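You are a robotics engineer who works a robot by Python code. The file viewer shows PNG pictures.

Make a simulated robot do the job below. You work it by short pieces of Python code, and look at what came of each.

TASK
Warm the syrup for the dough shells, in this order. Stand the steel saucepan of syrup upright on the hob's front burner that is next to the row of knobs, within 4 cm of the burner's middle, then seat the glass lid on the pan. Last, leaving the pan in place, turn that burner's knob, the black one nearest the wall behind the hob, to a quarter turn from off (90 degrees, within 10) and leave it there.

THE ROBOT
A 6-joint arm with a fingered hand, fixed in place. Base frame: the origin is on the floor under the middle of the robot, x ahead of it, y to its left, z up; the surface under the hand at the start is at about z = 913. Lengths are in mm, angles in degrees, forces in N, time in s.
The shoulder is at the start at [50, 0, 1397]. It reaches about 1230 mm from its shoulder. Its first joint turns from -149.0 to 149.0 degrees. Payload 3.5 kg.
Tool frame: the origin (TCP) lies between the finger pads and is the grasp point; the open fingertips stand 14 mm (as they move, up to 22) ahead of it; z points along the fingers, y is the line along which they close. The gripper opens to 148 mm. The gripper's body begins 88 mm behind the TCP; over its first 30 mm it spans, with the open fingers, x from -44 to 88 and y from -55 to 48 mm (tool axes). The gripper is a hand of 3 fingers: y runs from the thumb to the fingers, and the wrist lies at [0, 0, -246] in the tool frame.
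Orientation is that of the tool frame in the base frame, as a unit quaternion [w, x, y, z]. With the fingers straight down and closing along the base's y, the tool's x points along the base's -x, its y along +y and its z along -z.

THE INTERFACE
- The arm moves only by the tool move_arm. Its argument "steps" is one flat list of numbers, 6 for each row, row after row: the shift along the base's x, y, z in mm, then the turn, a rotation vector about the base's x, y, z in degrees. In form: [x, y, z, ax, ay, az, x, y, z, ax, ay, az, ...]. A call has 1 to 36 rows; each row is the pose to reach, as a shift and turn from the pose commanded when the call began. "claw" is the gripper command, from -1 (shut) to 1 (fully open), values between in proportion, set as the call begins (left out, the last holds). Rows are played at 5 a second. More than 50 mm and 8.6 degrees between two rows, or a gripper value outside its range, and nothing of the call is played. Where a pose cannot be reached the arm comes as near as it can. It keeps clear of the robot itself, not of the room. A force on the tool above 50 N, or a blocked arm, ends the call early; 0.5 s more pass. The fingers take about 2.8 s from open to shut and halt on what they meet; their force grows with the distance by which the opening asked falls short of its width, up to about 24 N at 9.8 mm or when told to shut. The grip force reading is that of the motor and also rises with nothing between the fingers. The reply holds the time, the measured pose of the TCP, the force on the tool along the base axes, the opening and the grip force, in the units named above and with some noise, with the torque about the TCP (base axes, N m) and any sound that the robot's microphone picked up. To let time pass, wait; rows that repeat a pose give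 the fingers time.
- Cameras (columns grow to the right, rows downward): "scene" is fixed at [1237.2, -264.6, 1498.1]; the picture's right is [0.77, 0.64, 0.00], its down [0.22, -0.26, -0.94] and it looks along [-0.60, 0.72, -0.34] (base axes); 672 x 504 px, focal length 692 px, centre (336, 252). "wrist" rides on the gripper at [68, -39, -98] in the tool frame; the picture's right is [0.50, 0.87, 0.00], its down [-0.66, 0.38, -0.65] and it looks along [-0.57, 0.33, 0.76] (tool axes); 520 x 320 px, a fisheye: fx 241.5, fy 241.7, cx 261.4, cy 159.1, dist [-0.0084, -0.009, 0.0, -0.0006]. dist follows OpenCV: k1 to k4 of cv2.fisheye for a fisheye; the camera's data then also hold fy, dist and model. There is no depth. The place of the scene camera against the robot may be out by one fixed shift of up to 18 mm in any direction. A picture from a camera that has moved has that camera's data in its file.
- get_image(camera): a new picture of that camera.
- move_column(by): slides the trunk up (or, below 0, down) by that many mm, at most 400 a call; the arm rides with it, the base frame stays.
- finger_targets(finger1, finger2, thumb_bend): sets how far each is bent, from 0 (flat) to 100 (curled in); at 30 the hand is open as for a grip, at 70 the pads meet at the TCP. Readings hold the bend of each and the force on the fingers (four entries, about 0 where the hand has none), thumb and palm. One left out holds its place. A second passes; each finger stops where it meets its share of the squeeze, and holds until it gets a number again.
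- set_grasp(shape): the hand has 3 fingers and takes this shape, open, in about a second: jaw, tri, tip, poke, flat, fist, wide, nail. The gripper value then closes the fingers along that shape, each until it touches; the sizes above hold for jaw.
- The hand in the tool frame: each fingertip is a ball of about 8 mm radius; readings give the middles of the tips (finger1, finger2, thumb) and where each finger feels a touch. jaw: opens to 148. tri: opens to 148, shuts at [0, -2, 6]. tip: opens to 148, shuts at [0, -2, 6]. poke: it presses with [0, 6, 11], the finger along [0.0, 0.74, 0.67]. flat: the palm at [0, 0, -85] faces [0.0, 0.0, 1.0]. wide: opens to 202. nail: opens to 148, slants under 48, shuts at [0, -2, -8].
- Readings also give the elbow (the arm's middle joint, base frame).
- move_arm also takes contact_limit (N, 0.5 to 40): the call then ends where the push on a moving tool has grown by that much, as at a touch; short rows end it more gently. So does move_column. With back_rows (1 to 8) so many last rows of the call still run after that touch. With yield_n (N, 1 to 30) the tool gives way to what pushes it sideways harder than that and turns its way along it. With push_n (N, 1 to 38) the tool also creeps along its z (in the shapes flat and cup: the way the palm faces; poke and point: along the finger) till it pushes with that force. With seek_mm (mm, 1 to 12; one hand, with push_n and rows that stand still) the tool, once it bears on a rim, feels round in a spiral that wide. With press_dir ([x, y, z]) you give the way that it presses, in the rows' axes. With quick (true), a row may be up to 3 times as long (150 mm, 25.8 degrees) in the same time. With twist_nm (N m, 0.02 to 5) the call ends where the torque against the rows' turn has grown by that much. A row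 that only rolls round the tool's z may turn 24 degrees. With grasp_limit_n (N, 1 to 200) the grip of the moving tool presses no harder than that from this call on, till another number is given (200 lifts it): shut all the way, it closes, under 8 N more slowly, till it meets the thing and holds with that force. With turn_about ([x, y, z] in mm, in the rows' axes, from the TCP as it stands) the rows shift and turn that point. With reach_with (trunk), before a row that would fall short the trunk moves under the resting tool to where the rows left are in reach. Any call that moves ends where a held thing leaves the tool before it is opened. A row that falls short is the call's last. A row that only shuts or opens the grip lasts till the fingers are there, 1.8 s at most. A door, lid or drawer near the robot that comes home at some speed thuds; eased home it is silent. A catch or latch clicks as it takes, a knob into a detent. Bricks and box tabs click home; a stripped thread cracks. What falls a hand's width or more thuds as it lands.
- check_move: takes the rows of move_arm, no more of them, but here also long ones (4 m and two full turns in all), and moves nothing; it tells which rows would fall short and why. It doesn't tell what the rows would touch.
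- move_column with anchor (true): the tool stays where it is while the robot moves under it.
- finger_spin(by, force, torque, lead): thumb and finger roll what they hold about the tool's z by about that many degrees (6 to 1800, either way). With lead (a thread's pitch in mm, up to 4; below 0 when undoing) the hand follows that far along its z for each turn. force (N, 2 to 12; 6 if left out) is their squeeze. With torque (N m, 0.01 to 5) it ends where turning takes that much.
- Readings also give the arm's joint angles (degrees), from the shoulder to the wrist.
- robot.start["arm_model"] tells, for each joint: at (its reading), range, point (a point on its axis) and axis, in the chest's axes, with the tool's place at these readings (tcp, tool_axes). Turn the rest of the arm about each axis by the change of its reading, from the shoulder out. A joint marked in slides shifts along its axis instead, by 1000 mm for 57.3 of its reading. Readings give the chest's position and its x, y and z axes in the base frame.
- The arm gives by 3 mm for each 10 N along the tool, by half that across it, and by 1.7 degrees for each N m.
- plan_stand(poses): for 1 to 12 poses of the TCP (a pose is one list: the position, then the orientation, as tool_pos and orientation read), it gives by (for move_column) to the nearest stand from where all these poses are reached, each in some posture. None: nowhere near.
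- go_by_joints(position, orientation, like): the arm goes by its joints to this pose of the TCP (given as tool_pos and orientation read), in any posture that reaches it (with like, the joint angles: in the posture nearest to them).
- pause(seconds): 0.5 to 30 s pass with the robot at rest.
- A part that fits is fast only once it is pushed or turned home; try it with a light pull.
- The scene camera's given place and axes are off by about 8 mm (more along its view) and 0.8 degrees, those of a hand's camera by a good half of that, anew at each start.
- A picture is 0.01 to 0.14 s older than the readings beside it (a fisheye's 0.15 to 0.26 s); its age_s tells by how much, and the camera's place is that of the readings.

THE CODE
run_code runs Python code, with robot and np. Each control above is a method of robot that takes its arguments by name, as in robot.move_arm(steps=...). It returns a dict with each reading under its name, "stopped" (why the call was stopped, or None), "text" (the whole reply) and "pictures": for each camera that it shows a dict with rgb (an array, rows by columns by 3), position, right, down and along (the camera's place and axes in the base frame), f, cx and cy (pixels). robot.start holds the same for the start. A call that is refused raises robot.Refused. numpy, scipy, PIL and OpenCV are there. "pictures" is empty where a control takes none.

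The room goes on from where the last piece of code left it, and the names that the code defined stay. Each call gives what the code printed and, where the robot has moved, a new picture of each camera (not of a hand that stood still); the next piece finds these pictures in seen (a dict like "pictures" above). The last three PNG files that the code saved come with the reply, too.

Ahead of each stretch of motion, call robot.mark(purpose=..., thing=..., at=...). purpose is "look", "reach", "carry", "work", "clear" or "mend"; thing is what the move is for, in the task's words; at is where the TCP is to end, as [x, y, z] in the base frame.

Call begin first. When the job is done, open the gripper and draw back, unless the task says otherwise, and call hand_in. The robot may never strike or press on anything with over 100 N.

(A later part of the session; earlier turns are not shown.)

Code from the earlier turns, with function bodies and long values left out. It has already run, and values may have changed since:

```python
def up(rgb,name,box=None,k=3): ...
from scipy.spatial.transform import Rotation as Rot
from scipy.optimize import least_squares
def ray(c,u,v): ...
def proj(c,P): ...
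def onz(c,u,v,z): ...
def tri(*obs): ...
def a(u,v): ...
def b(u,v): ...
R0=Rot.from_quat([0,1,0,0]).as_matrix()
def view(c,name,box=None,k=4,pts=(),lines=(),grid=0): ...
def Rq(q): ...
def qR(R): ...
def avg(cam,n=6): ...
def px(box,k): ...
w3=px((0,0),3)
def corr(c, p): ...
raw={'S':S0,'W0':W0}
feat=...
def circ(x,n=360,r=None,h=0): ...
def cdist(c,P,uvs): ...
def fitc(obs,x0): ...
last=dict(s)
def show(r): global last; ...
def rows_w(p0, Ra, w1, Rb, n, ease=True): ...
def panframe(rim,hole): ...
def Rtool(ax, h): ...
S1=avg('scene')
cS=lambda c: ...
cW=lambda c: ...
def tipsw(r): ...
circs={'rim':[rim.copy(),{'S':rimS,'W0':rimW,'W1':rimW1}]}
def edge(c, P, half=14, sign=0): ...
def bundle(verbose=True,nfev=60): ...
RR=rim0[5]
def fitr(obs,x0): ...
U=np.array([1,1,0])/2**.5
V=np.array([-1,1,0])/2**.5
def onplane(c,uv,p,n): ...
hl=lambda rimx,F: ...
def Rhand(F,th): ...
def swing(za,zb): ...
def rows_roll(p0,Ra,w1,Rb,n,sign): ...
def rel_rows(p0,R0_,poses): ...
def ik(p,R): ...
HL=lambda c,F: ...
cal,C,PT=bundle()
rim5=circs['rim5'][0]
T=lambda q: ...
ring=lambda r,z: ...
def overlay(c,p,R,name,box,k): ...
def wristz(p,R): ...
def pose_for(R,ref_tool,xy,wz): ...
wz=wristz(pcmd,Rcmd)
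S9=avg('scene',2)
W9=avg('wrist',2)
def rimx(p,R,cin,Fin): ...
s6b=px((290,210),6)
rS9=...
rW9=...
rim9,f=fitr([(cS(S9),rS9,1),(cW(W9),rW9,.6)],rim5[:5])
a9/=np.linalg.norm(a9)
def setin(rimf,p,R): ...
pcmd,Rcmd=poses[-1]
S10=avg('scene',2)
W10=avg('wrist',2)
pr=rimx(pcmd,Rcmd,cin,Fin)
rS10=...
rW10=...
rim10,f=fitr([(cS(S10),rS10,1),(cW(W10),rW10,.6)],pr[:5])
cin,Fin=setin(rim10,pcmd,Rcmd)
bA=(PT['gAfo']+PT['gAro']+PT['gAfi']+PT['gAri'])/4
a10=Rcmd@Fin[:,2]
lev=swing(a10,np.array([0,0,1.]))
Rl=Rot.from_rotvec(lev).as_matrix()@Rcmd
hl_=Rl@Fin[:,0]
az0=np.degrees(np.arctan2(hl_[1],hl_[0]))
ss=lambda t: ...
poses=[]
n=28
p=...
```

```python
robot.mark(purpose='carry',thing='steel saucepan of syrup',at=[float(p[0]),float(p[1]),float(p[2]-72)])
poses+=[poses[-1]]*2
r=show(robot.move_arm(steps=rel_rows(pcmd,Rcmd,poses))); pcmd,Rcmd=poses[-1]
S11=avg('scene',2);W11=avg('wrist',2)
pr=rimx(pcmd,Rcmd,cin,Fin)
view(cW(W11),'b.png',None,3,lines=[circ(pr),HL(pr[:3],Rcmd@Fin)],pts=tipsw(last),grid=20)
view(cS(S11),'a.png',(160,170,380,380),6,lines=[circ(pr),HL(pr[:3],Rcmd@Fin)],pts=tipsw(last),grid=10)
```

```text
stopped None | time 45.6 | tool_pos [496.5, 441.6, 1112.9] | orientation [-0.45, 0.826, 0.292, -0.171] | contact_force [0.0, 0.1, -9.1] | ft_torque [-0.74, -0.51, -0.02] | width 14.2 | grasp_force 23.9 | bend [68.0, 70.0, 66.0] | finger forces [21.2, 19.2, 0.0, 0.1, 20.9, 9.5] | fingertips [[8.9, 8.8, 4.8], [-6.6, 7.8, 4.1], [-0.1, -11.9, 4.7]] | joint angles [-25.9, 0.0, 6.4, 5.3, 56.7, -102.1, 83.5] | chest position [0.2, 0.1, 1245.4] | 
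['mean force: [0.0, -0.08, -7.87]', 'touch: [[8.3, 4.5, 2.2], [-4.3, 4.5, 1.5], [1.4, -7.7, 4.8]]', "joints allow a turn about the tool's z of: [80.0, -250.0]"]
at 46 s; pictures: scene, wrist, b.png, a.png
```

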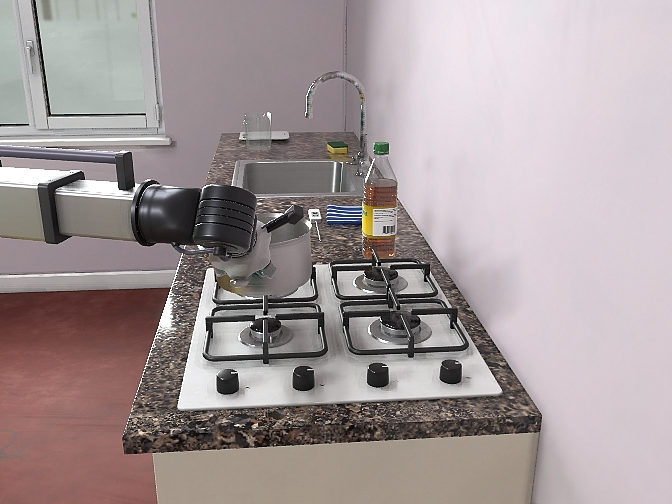

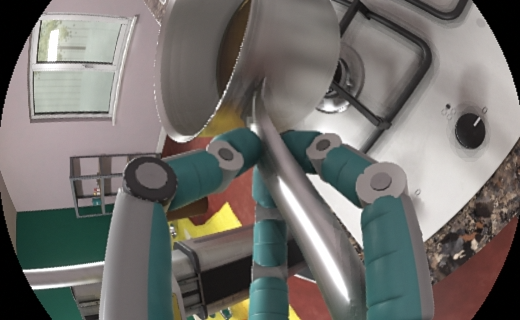

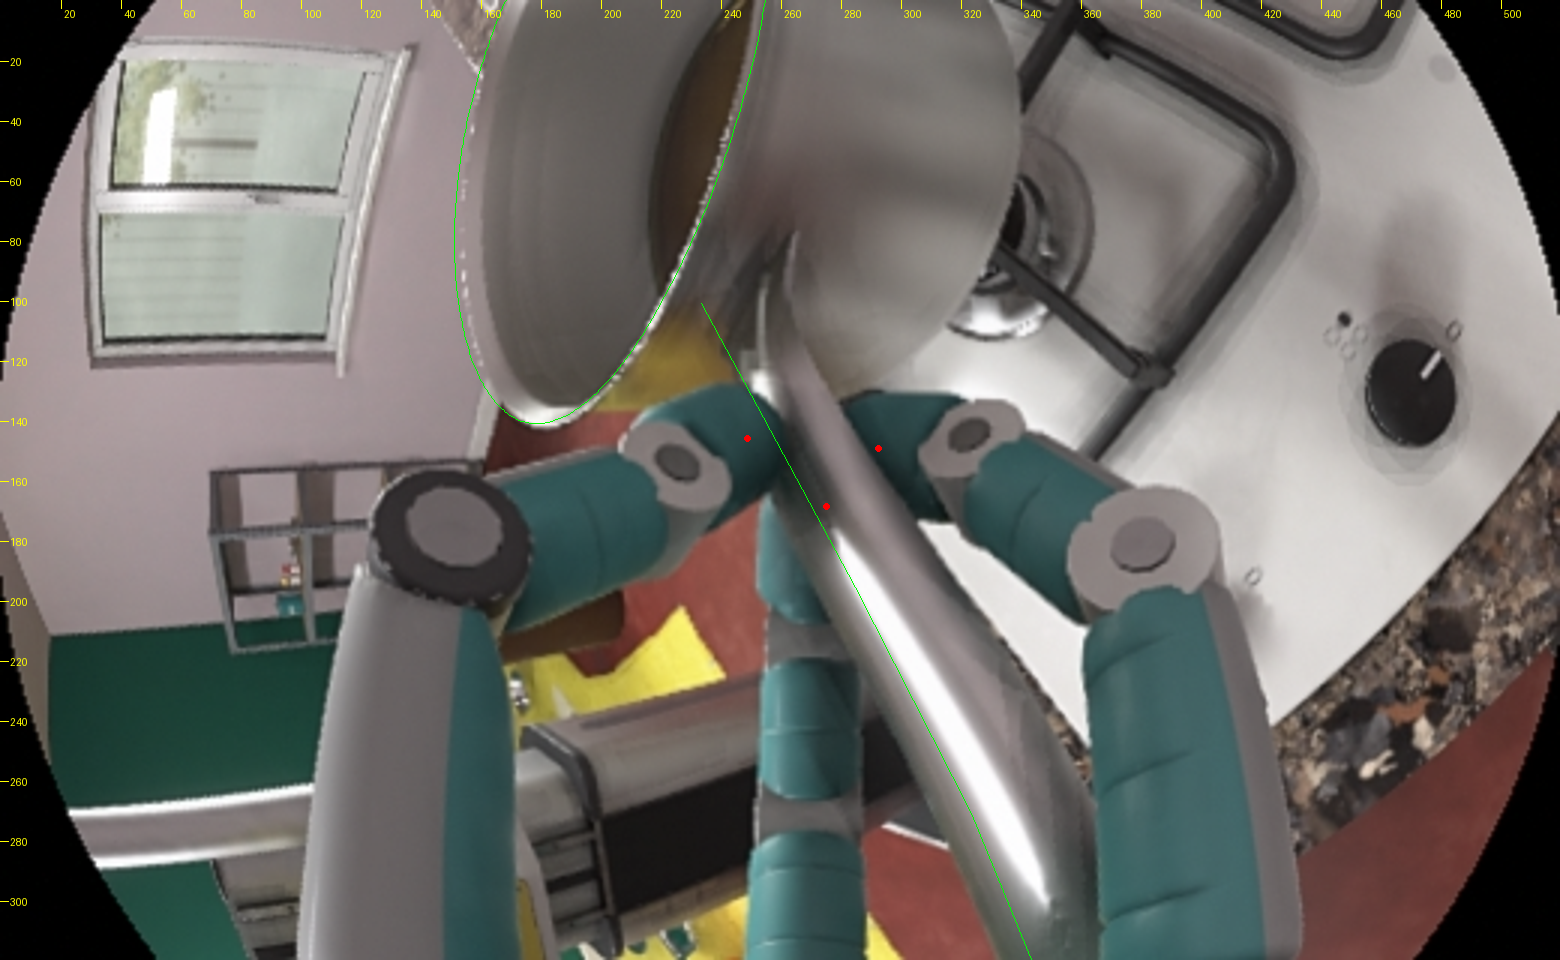

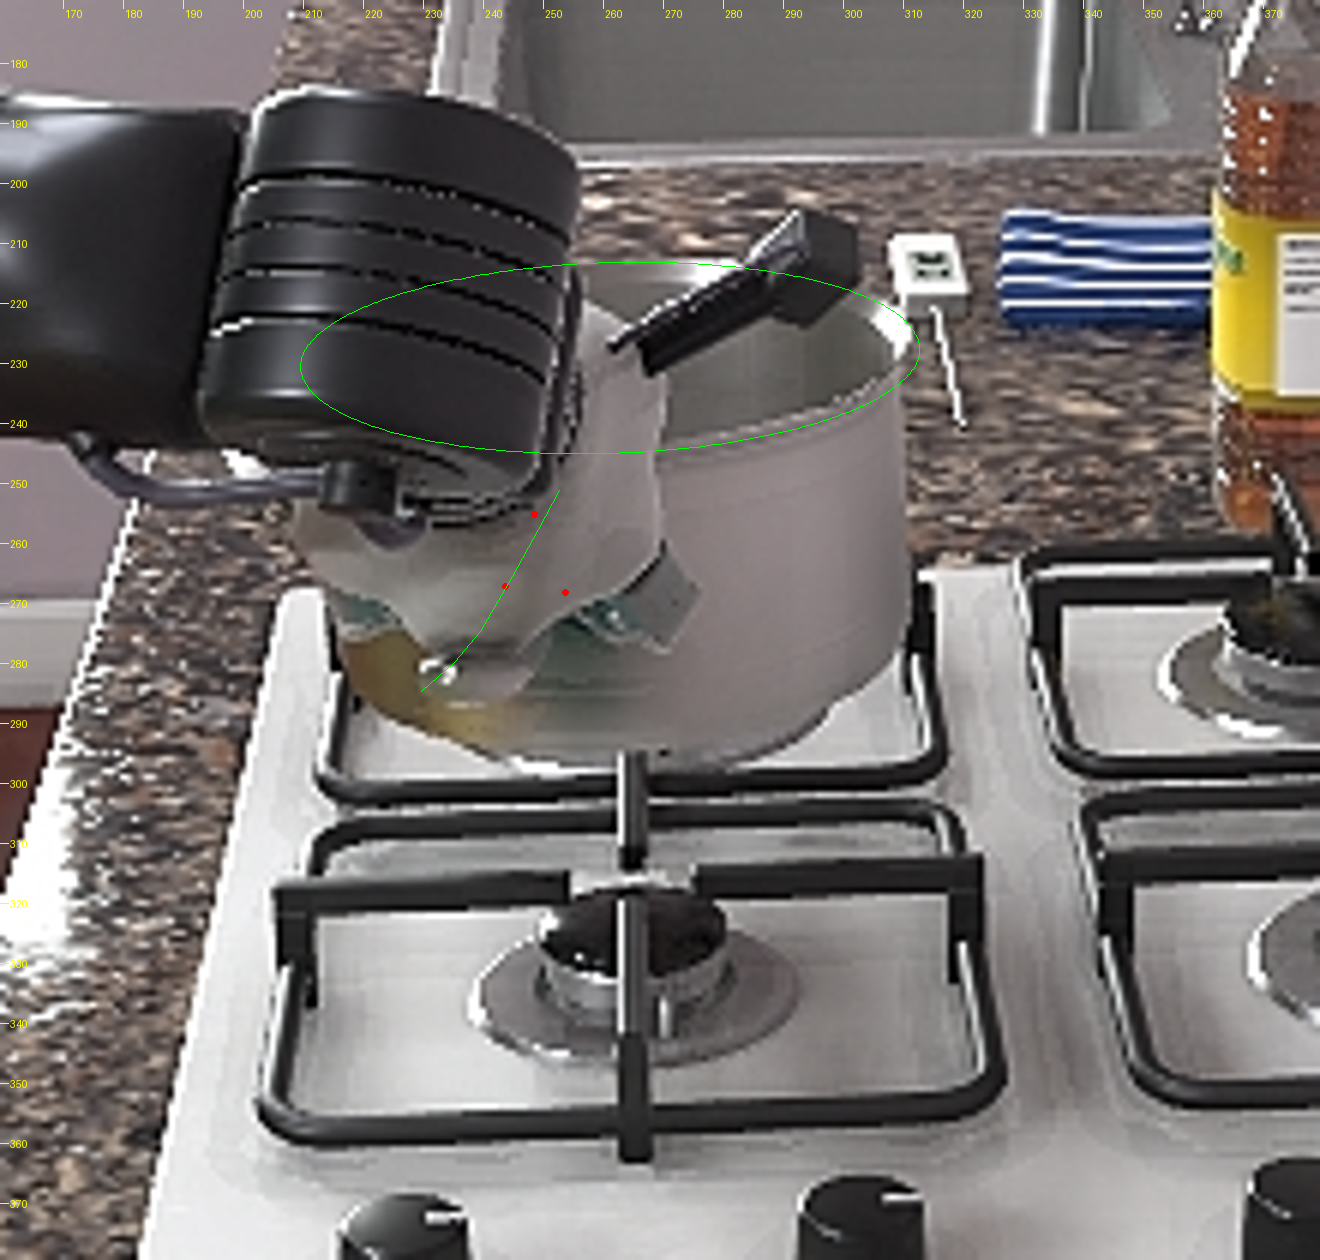

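```python
r=show(robot.move_column(by=-56))
r=show(robot.move_column(by=-26,contact_limit=6))
r=show(robot.pause(seconds=0.5))
S12=avg('scene',2);W12=avg('wrist',2)
pr=np.r_[bA+[0,0,93],0,0,RR]
view(cW(W12),'b.png',None,3,lines=[circ(pr)],pts=tipsw(last),grid=20)
view(cS(S12),'a.png',(160,200,380,400),6,lines=[circ(pr),circ(pr,r=78,h=-93)],pts=tipsw(last),grid=10)
```

```text
stopped None | time 46.8 | tool_pos [495.6, 440.4, 1057.6] | orientation [-0.449, 0.827, 0.292, -0.17] | contact_force [-0.5, 0.3, -7.7] | ft_torque [-0.72, -0.51, 0.01] | width 14.3 | grasp_force 24.0 | bend [68.0, 70.0, 66.0] | finger forces [21.1, 19.6, 0.0, 0.1, 21.3, 9.4] | fingertips [[8.9, 8.8, 4.8], [-6.6, 7.8, 4.1], [-0.1, -11.9, 4.7]] | joint angles [-25.9, 0.0, 6.4, 5.3, 56.7, -102.1, 83.5] | chest position [0.8, 0.7, 1190.6] | 
['touch: [[8.3, 5.2, 2.0], [-3.6, 4.4, 2.0], [1.3, -6.6, 5.5]]']
stopped the force on the tool changed by as much as was asked; the commanded pose is now the measured one | time 49.1 | tool_pos [496.7, 439.6, 1035.9] | orientation [-0.457, 0.822, 0.291, -0.175] | contact_force [-0.2, -3.2, 0.4] | ft_torque [-0.49, -0.36, 0.03] | width 15.7 | grasp_force 24.2 | bend [69.0, 71.0, 65.0] | finger forces [19.3, 18.5, 0.0, 0.0, 28.2, 8.0] | fingertips [[9.2, 7.3, 3.7], [-7.3, 4.8, 4.3], [0.1, -14.1, 4.3]] | joint angles [-25.6, 0.0, 6.5, 5.4, 57.8, -102.7, 83.6] | chest position [-0.7, 0.9, 1164.3] | 
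['touch: [[8.2, 3.9, 2.1], [-4.1, 1.3, 1.6], [0.1, -9.6, 6.0]]', 'stopped: the force on the tool changed by as much as was asked; the commanded pose is now the measured one']
stopped None | time 49.7 | tool_pos [496.7, 439.6, 1035.9] | orientation [-0.457, 0.822, 0.291, -0.175] | contact_force [0.1, -3.6, 0.8] | ft_torque [-0.49, -0.37, 0.05] | width 15.7 | grasp_force 24.0 | bend [69.0, 71.0, 65.0] | finger forces [19.0, 18.4, 0.0, 0.1, 27.7, 8.1] | fingertips [[9.2, 7.3, 3.7], [-7.3, 4.8, 4.3], [0.1, -14.1, 4.3]] | joint angles [-25.6, 0.0, 6.5, 5.4, 57.8, -102.7, 83.6] | chest position [-0.7, 0.8, 1164.3] | 
['mean force: [0.92, -2.9, 1.05]', 'touch: [[8.2, 3.8, 2.2], [-4.0, 2.1, 1.6], [0.9, -9.5, 5.9]]']
at 50 s; pictures: scene, wrist, b.png, a.png
```

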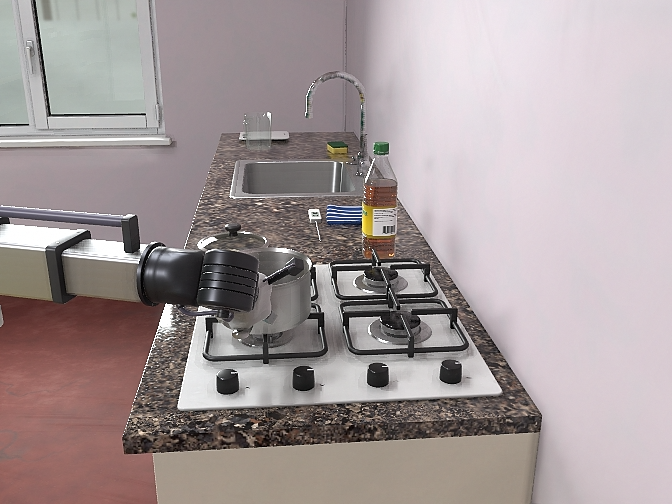

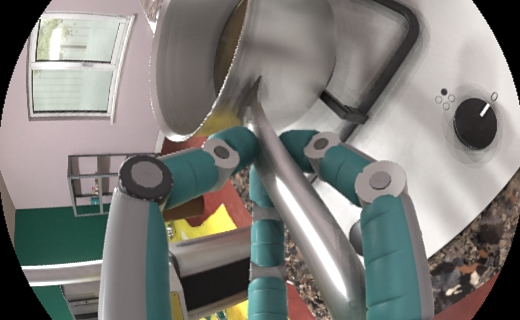

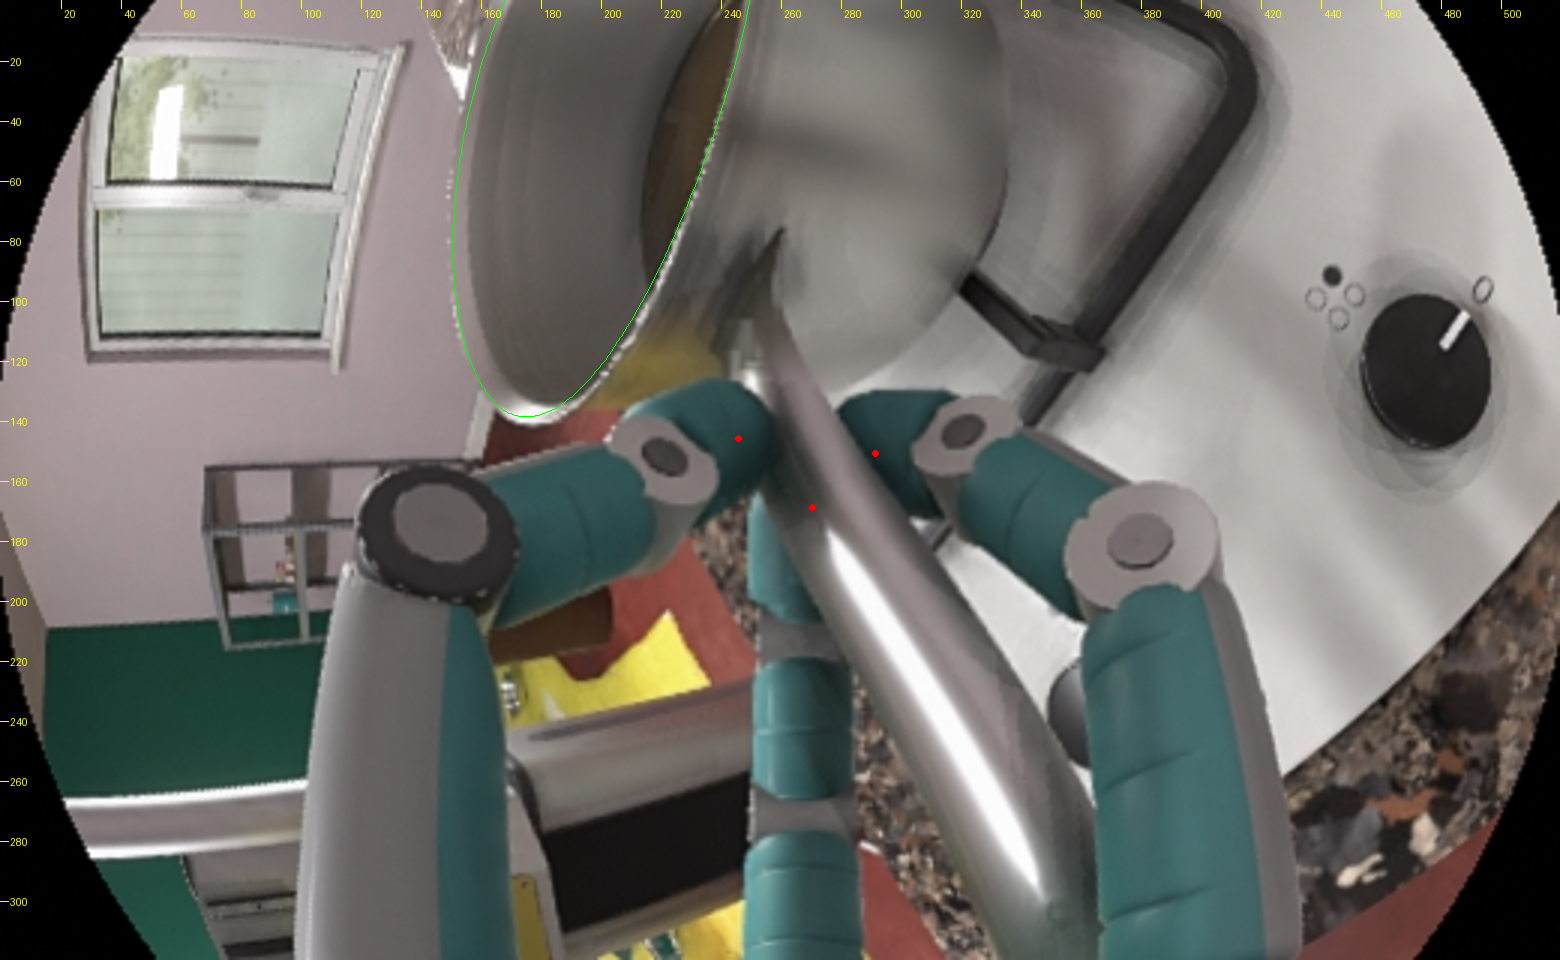

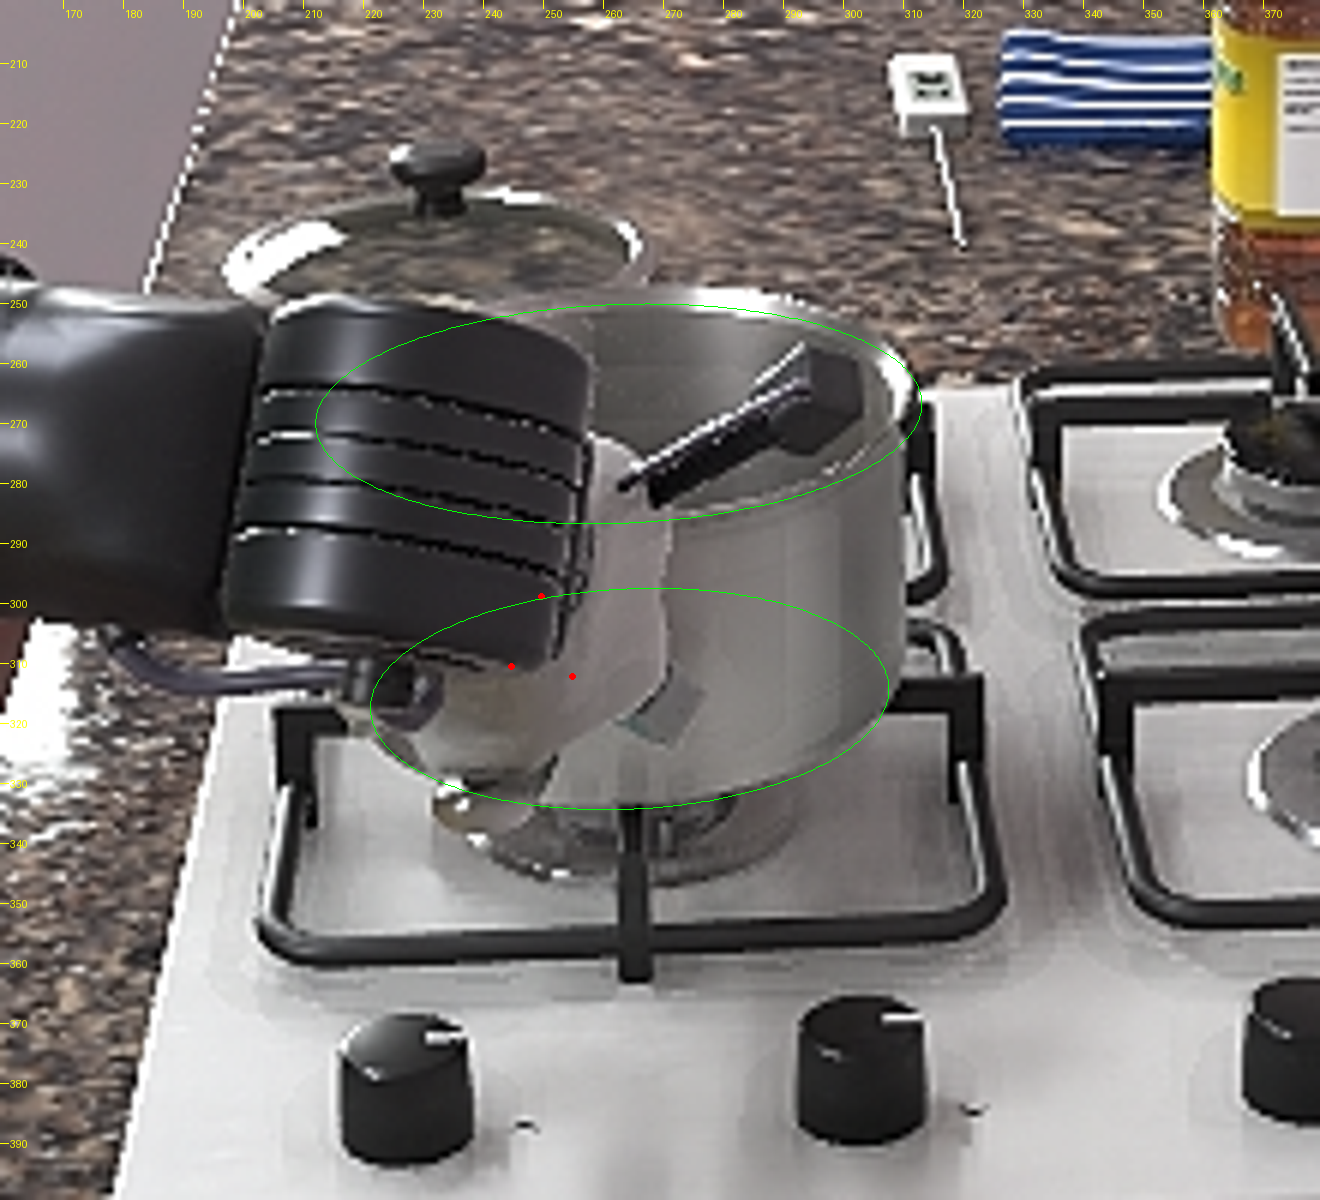

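```python
s12=px((185,212),12)
lidS=[s12(*p) for p in [(142,395),(175,345),(260,295),(380,260),(500,238),(680,230),(800,245),(900,275),(980,320),(1020,370),(1000,420),(930,465),(820,500),(700,522),(560,530),(420,522),(290,495),(190,450)]]
for z in(916,921,926):
    o=least_squares(lambda x:cdist(cS(S1),circ(np.r_[x[:2],z,0,0,x[2]],720),lidS),[100,950,88.],diff_step=1e-5); 
    L=o.x; kz=[onplane(cS(S1),s12(577,y),np.r_[L[:2],z],V)[2].round(1) for y in(140,180,225,275)]; print(z,L,o.fun.std(),kz, np.linalg.norm(onplane(cS(S1),s12(478,180),np.r_[L[:2],z],V)-onplane(cS(S1),s12(675,180),np.r_[L[:2],z],V)))
robot.mark(purpose='clear',thing='steel saucepan of syrup',at=[496.,440.,1200.])
r=show(robot.move_arm(steps=[0]*6*2,claw=-0.25))
view(cW(avg('wrist',1)),'b.png',None,3,lines=[circ(pr)],pts=tipsw(last),grid=20)
```

```text
916 [-11.4 869.9  92.6] 0.5507576337756499 [np.float64(968.4), np.float64(959.6), np.float64(949.6), np.float64(938.5)] 41.070322587620915
921 [ -0.6 860.2  91.8] 0.5507576341331981 [np.float64(973.0), np.float64(964.2), np.float64(954.4), np.float64(943.3)] 40.71849322495305
926 [ 10.1 850.6  91. ] 0.5507576341001016 [np.float64(977.5), np.float64(968.9), np.float64(959.1), np.float64(948.1)] 40.366663862111956
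stopped None | time 52.2 | tool_pos [497.2, 439.6, 1036.2] | orientation [-0.457, 0.822, 0.292, -0.176] | contact_force [0.9, 0.3, 3.3] | ft_torque [-0.18, -0.21, -0.03] | width 75.7 | grasp_force 0.0 | bend [50.0, 50.0, 49.0] | finger forces [0.1, 0.0, 0.0, 0.0, 0.0, 2.5] | fingertips [[40.1, 23.5, 5.7], [-38.6, 23.2, 4.9], [0.1, -46.4, 6.3]] | joint angles [-25.6, 0.0, 6.5, 5.4, 57.7, -102.8, 83.5] | chest position [-0.0, 0.5, 1163.6] | 
['mean force: [0.11, -1.19, 3.22]', "joints allow a turn about the tool's z of: [0.0, 0.0]"]
at 52 s; pictures: scene, wrist, b.png
```

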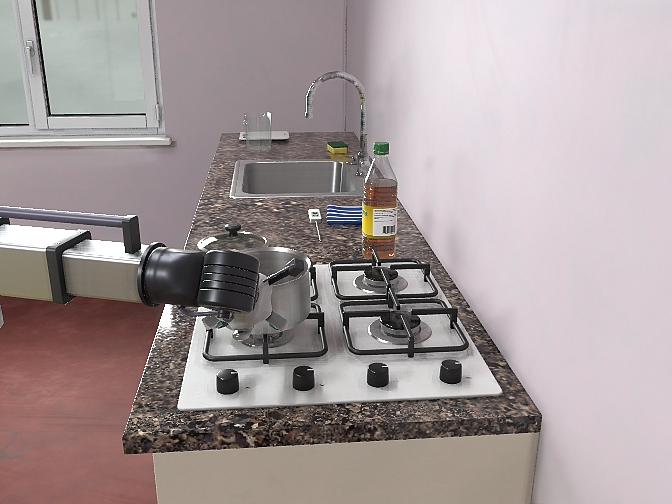

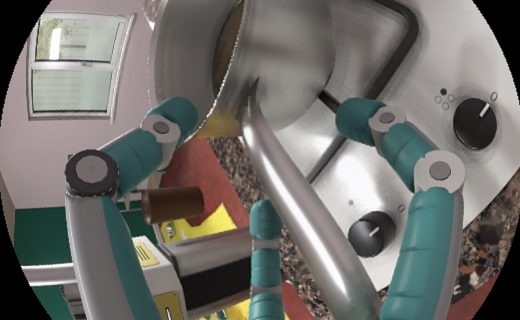

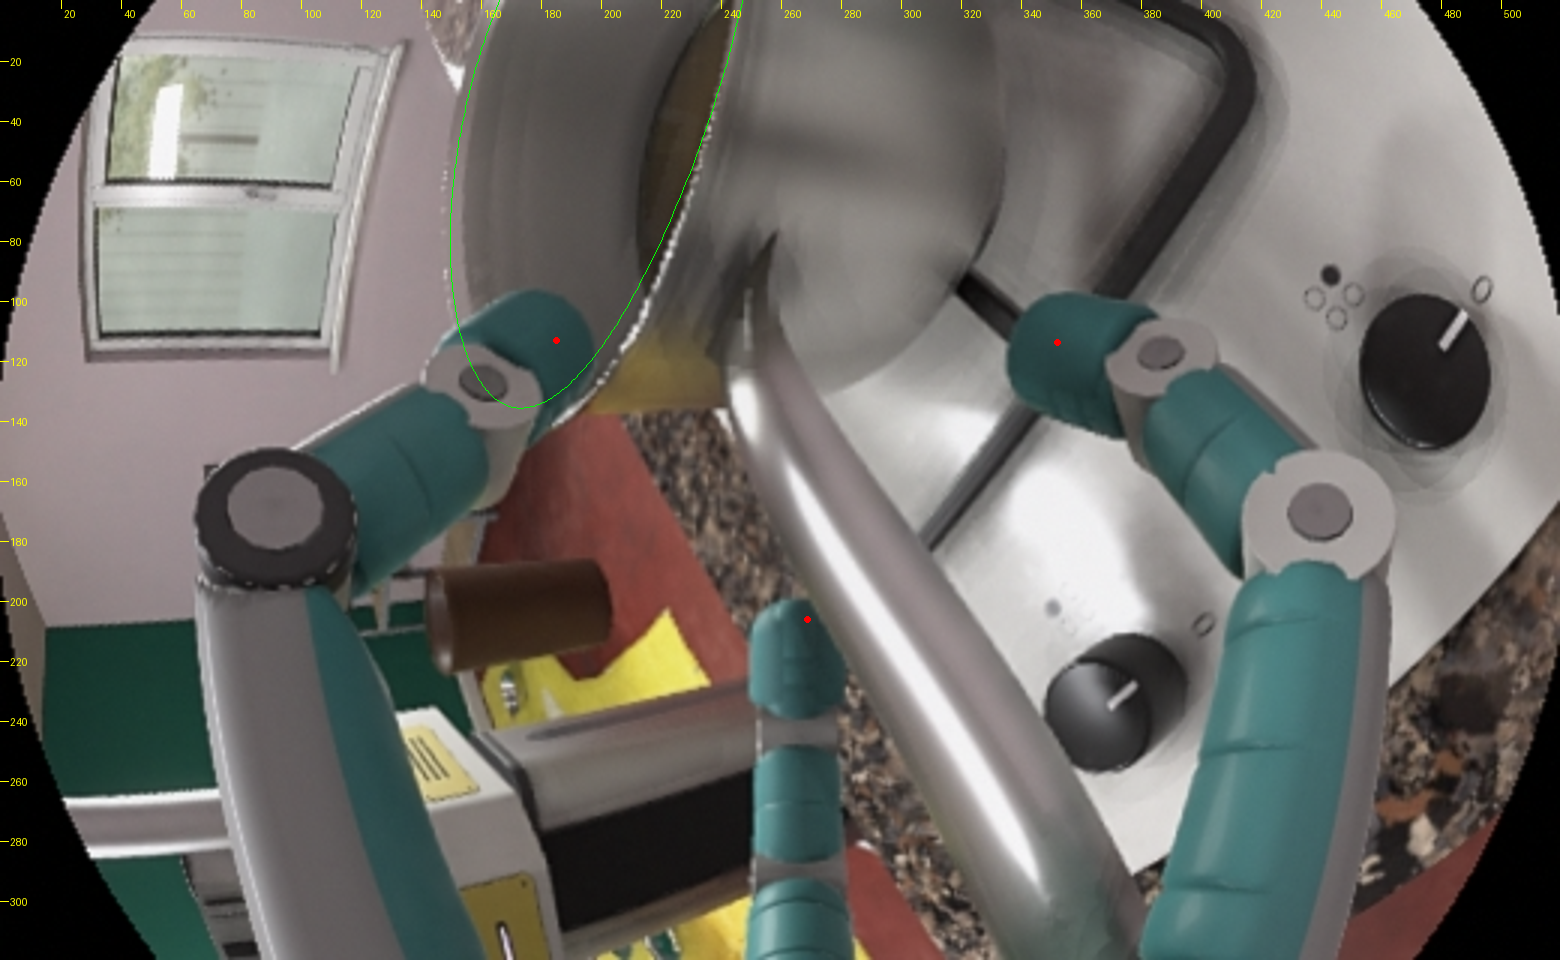

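```python
r=show(robot.move_column(by=180))
r=show(robot.pause(seconds=0.5))
S13=avg('scene',3);W13=avg('wrist',3)
pr=np.r_[bA+[0,0,94],0,0,RR]
view(cW(W13),'b.png',None,3,lines=[circ(pr)],pts=tipsw(last),grid=20)
view(cS(S13),'a.png',(160,200,380,400),6,lines=[circ(pr),circ(pr,r=78,h=-94)],grid=10)
```

```text
stopped None | time 54.8 | tool_pos [496.2, 440.6, 1216.0] | orientation [-0.457, 0.822, 0.292, -0.176] | contact_force [0.8, 0.1, 0.2] | ft_torque [0.0, 0.01, 0.01] | width 75.7 | grasp_force 0.0 | bend [50.0, 50.0, 49.0] | finger forces [0.1, 0.0, 0.0, 0.1, 0.0, 0.0] | fingertips [[40.1, 23.5, 5.7], [-38.6, 23.2, 4.9], [0.1, -46.4, 6.3]] | joint angles [-25.7, 0.0, 6.5, 5.4, 57.7, -102.7, 83.5] | chest position [0.2, -0.4, 1344.1] | 
[]
stopped None | time 55.3 | tool_pos [496.1, 440.4, 1216.2] | orientation [-0.457, 0.822, 0.292, -0.176] | contact_force [-1.0, 0.6, 0.0] | ft_torque [-0.03, -0.04, 0.03] | width 75.7 | grasp_force 0.0 | bend [50.0, 50.0, 49.0] | finger forces [0.0, 0.0, 0.0, 0.0, 0.0, 0.1] | fingertips [[40.1, 23.5, 5.7], [-38.6, 23.2, 4.9], [0.1, -46.4, 6.3]] | joint angles [-25.7, 0.0, 6.5, 5.4, 57.7, -102.8, 83.6] | chest position [0.1, -0.5, 1344.1] | 
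['mean force: [0.16, 0.18, 0.29]']
at 55 s; pictures: scene, wrist, b.png, a.png
```

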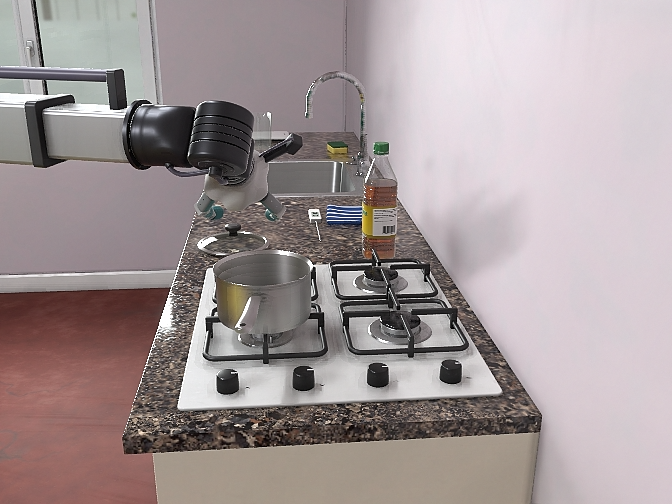

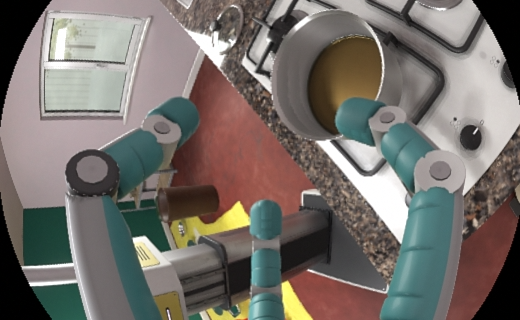

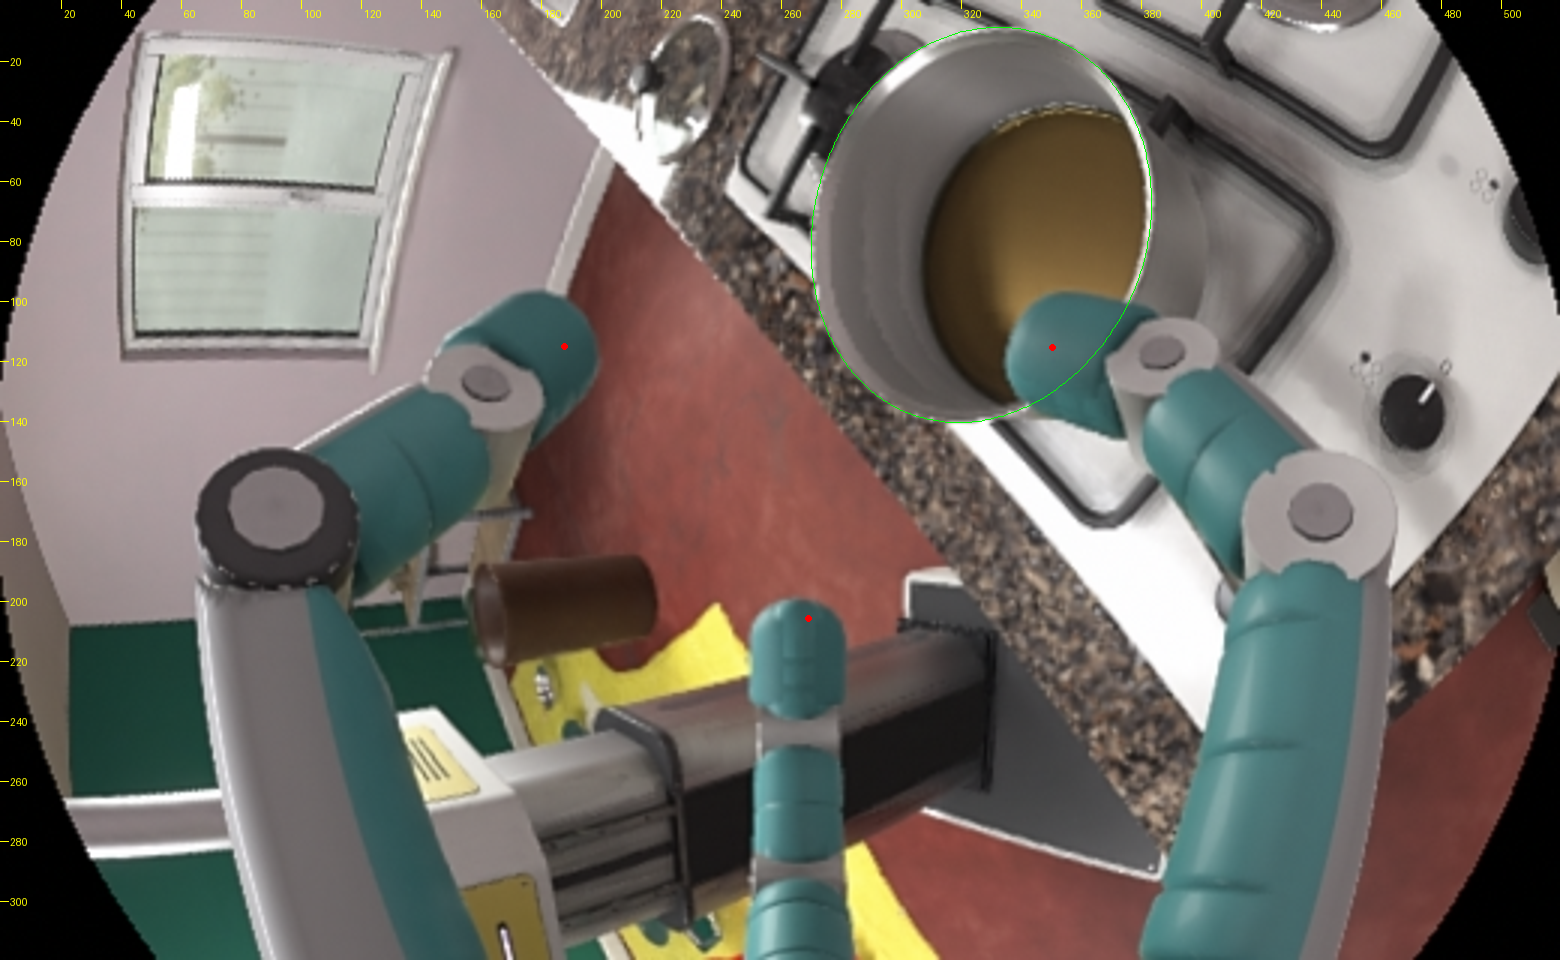

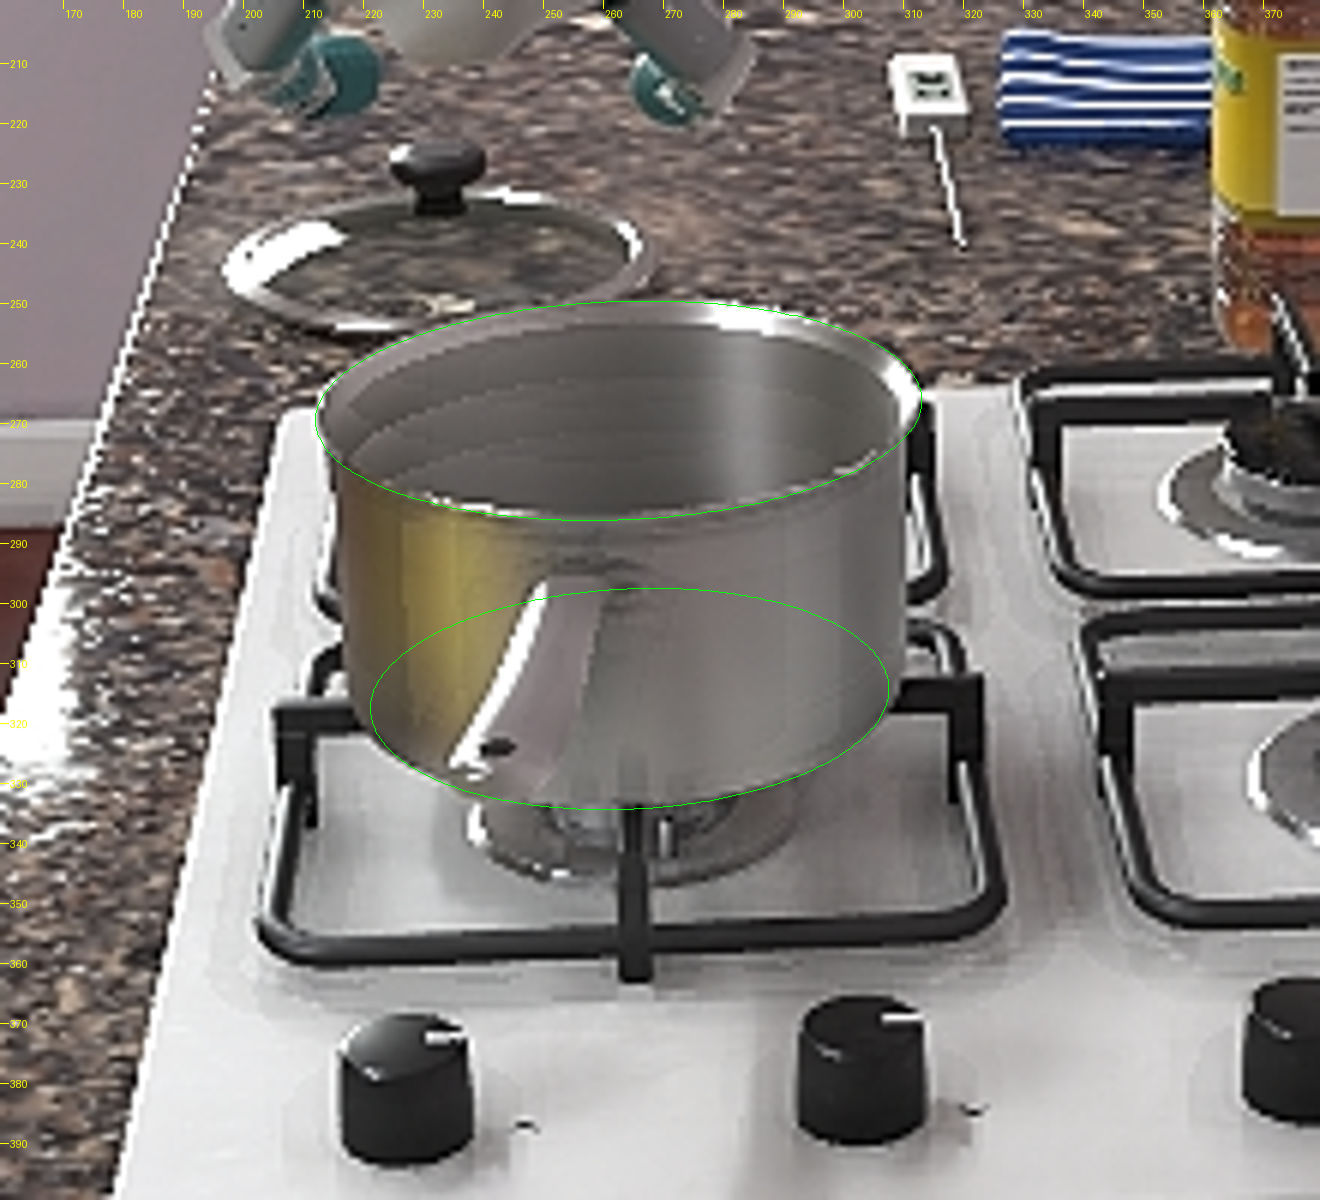

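```python
s6c=px((160,200),6)
pS=[s6c(*p) for p in [(317,418),(345,375),(420,338),(520,312),(640,300),(760,307),(860,335),(912,370),(921,400),(895,445),(820,485),(720,510),(600,520),(500,515),(400,492),(340,458)]]
pW=[w3(*p) for p in [(811,250),(820,175),(855,105),(915,50),(1000,27),(1070,45),(1125,100),(1150,170),(1150,240),(1135,290),(1000,417),(950,423),(890,405),(840,360),(817,305)]]
raw['W13']=W13
circs['pan']=[np.r_[bA+[0,0,94],0,0,RR],{'S':pS,'W13':pW},.003]
feat['k2']['W13']=w3(1421,404); feat['gAro']['W13']=w3(1165,97)
feat['lidknob']={'S':s12(577,178),'W13':w3(645,79)}
cal,C,PT=bundle(False); pan=circs['pan'][0]
bA=(PT['gAfo']+PT['gAro']+PT['gAfi']+PT['gAri'])/4; print('burner',bA,'lid knob',PT['lidknob'],[(c,proj(C[c],PT['lidknob'])-uv) for c,uv in feat['lidknob'].items()])
spot=onz(C['W13'],*w3(1448,165),916); print('spot',spot,proj(C['W0'],spot),proj(C['S'],spot))
view(C['W0'],'b.png',(270,150,340,205),14,pts=[spot+[8,8,0]],grid=10)
Rz=lambda d:Rot.from_rotvec([0,0,np.radians(d)]).as_matrix()
Rdown=lambda psi:Rz(psi)@R0
Rc=Rq(last['orientation']); pc=np.array(last['tool_pos']); LK=PT['lidknob']
st=rows_w(pc,Rc,LK,Rdown(-80),28); A=np.reshape(st,(-1,6)); print(np.linalg.norm(np.diff(A[:,:3],axis=0),axis=1).max()); print((pc+A[::3,:3]))
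print(robot.check_move(steps=st)['text'])
```

```text
cal [9.17, -3.36, -0.04, -0.26, 0.62, 0.06, -3.07, -6.24, 4.59, -0.15, -0.09, 0.26, 6.11, 959.37, 947.9] cost 36.02050254821056 14
rim [699.919, 597.428, 1042.137, -0.053, -0.573, 88.818] sd [0.678, 1.144, 1.529, 0.008, 0.01, 0.421] 
rim5 [744.567, 687.541, 1037.768, 0.172, 0.196, 89.45] sd [0.797, 1.629, 1.739, 0.007, 0.006, 0.74] 
pan [419.332, 549.68, 1052.887, -0.0, 0.0, 89.625] sd [1.717, 1.663, 1.969, 0.003, 0.003, 0.709] 
burner [421.5 547.3 959.4] lid knob [ 16.2 845.4 969.7] [('S', array([[0.2, 0.1]])), ('W13', array([[-0.3,  0.2]]))]
spot [640.1 578.8 916. ] [[302.6 175.9]] [[371.2 367.5]]
33.90878190577643
[[ 493.7  441.8 1215.5]
 [ 461.2  461.8 1205.5]
 [ 400.4  500.2 1186.7]
 [ 324.8  551.2 1162.9]
 [ 245.9  610.2 1139.1]
 [ 172.4  673.2 1119.5]
 [ 109.5  735.3 1106.5]
 [  60.4  790.4 1100.3]
 [  28.   830.2 1098.4]
 [  16.2  845.4 1098.3]]
every row is in reach
fingertips at the last pose, as now bent (base frame): [[32.0, 889.0, 1093.0], [46.0, 811.0, 1094.0], [-29.0, 837.0, 1093.0]]
at 55 s; pictures: scene, wrist, b.png
```

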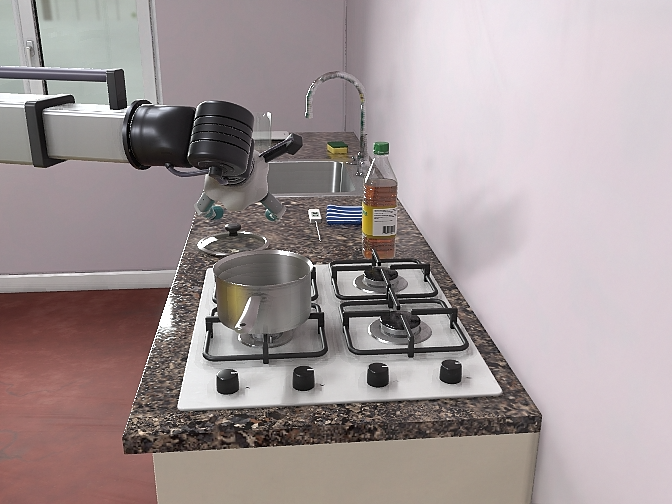

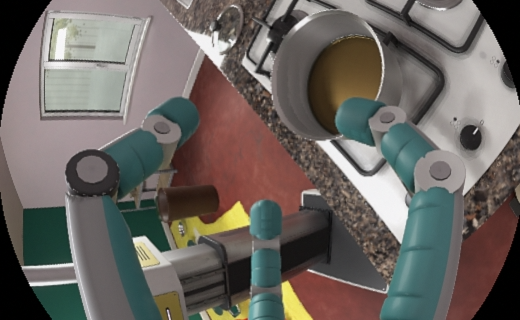

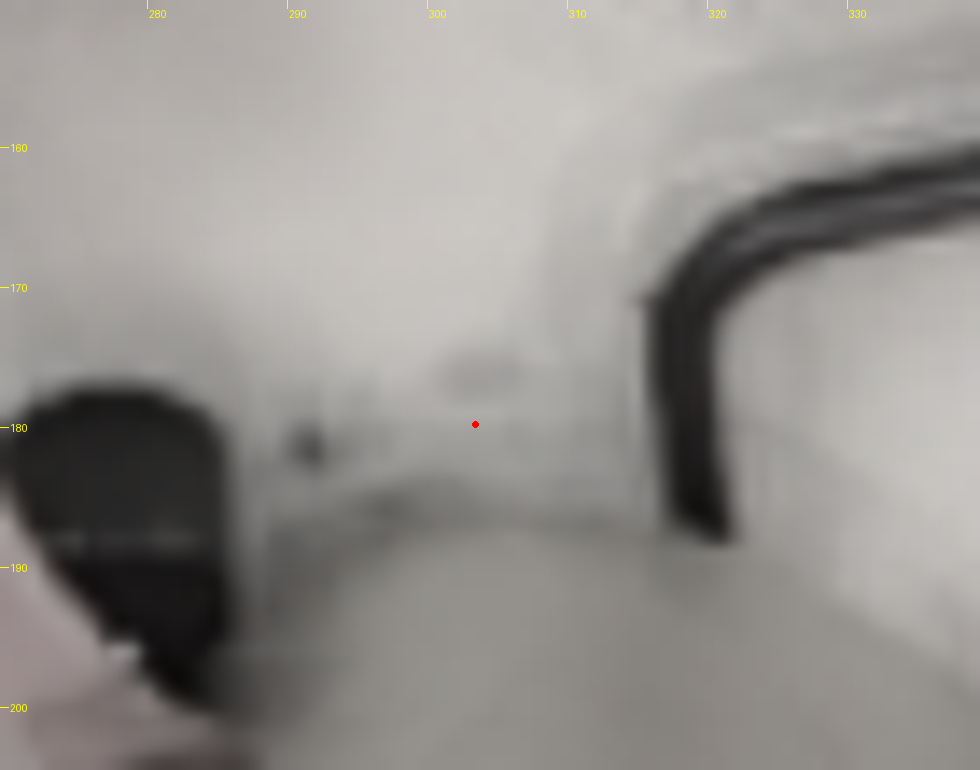

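```python
robot.mark(purpose='reach',thing='glass lid',at=[float(LK[0]),float(LK[1]),966.])
st=rows_w(pc,Rc,LK,Rdown(-80),22); st+=st[-6:]
r=show(robot.move_arm(steps=st)); pcmd=pc+np.array(st[-6:-3]); Rcmd=Rdown(-80)
S14=avg('scene',3);W14=avg('wrist',3)
view(cW(W14),'b.png',None,3,lines=[circ(np.r_[LK[:2],926,0,0,90]),circ(np.r_[LK,0,0,20]),circ(pan)],grid=20)
```

```text
stopped None | time 60.0 | tool_pos [16.6, 845.3, 1099.2] | orientation [0.0, 0.644, 0.765, 0.001] | contact_force [1.4, -0.4, -0.6] | ft_torque [0.01, 0.0, 0.03] | width 75.7 | grasp_force 0.3 | bend [50.0, 50.0, 50.0] | finger forces [0.0, 0.0, 0.0, 0.0, 0.0, 0.0] | fingertips [[40.1, 23.5, 5.7], [-38.6, 23.2, 4.9], [0.1, -46.4, 6.3]] | joint angles [-92.3, 0.0, 12.1, 11.1, -0.1, -89.9, 82.4] | chest position [-0.1, -0.3, 1344.5] | 
["joints allow a turn about the tool's z of: [90.0, -250.0]"]
at 60 s; pictures: scene, wrist, b.png
```

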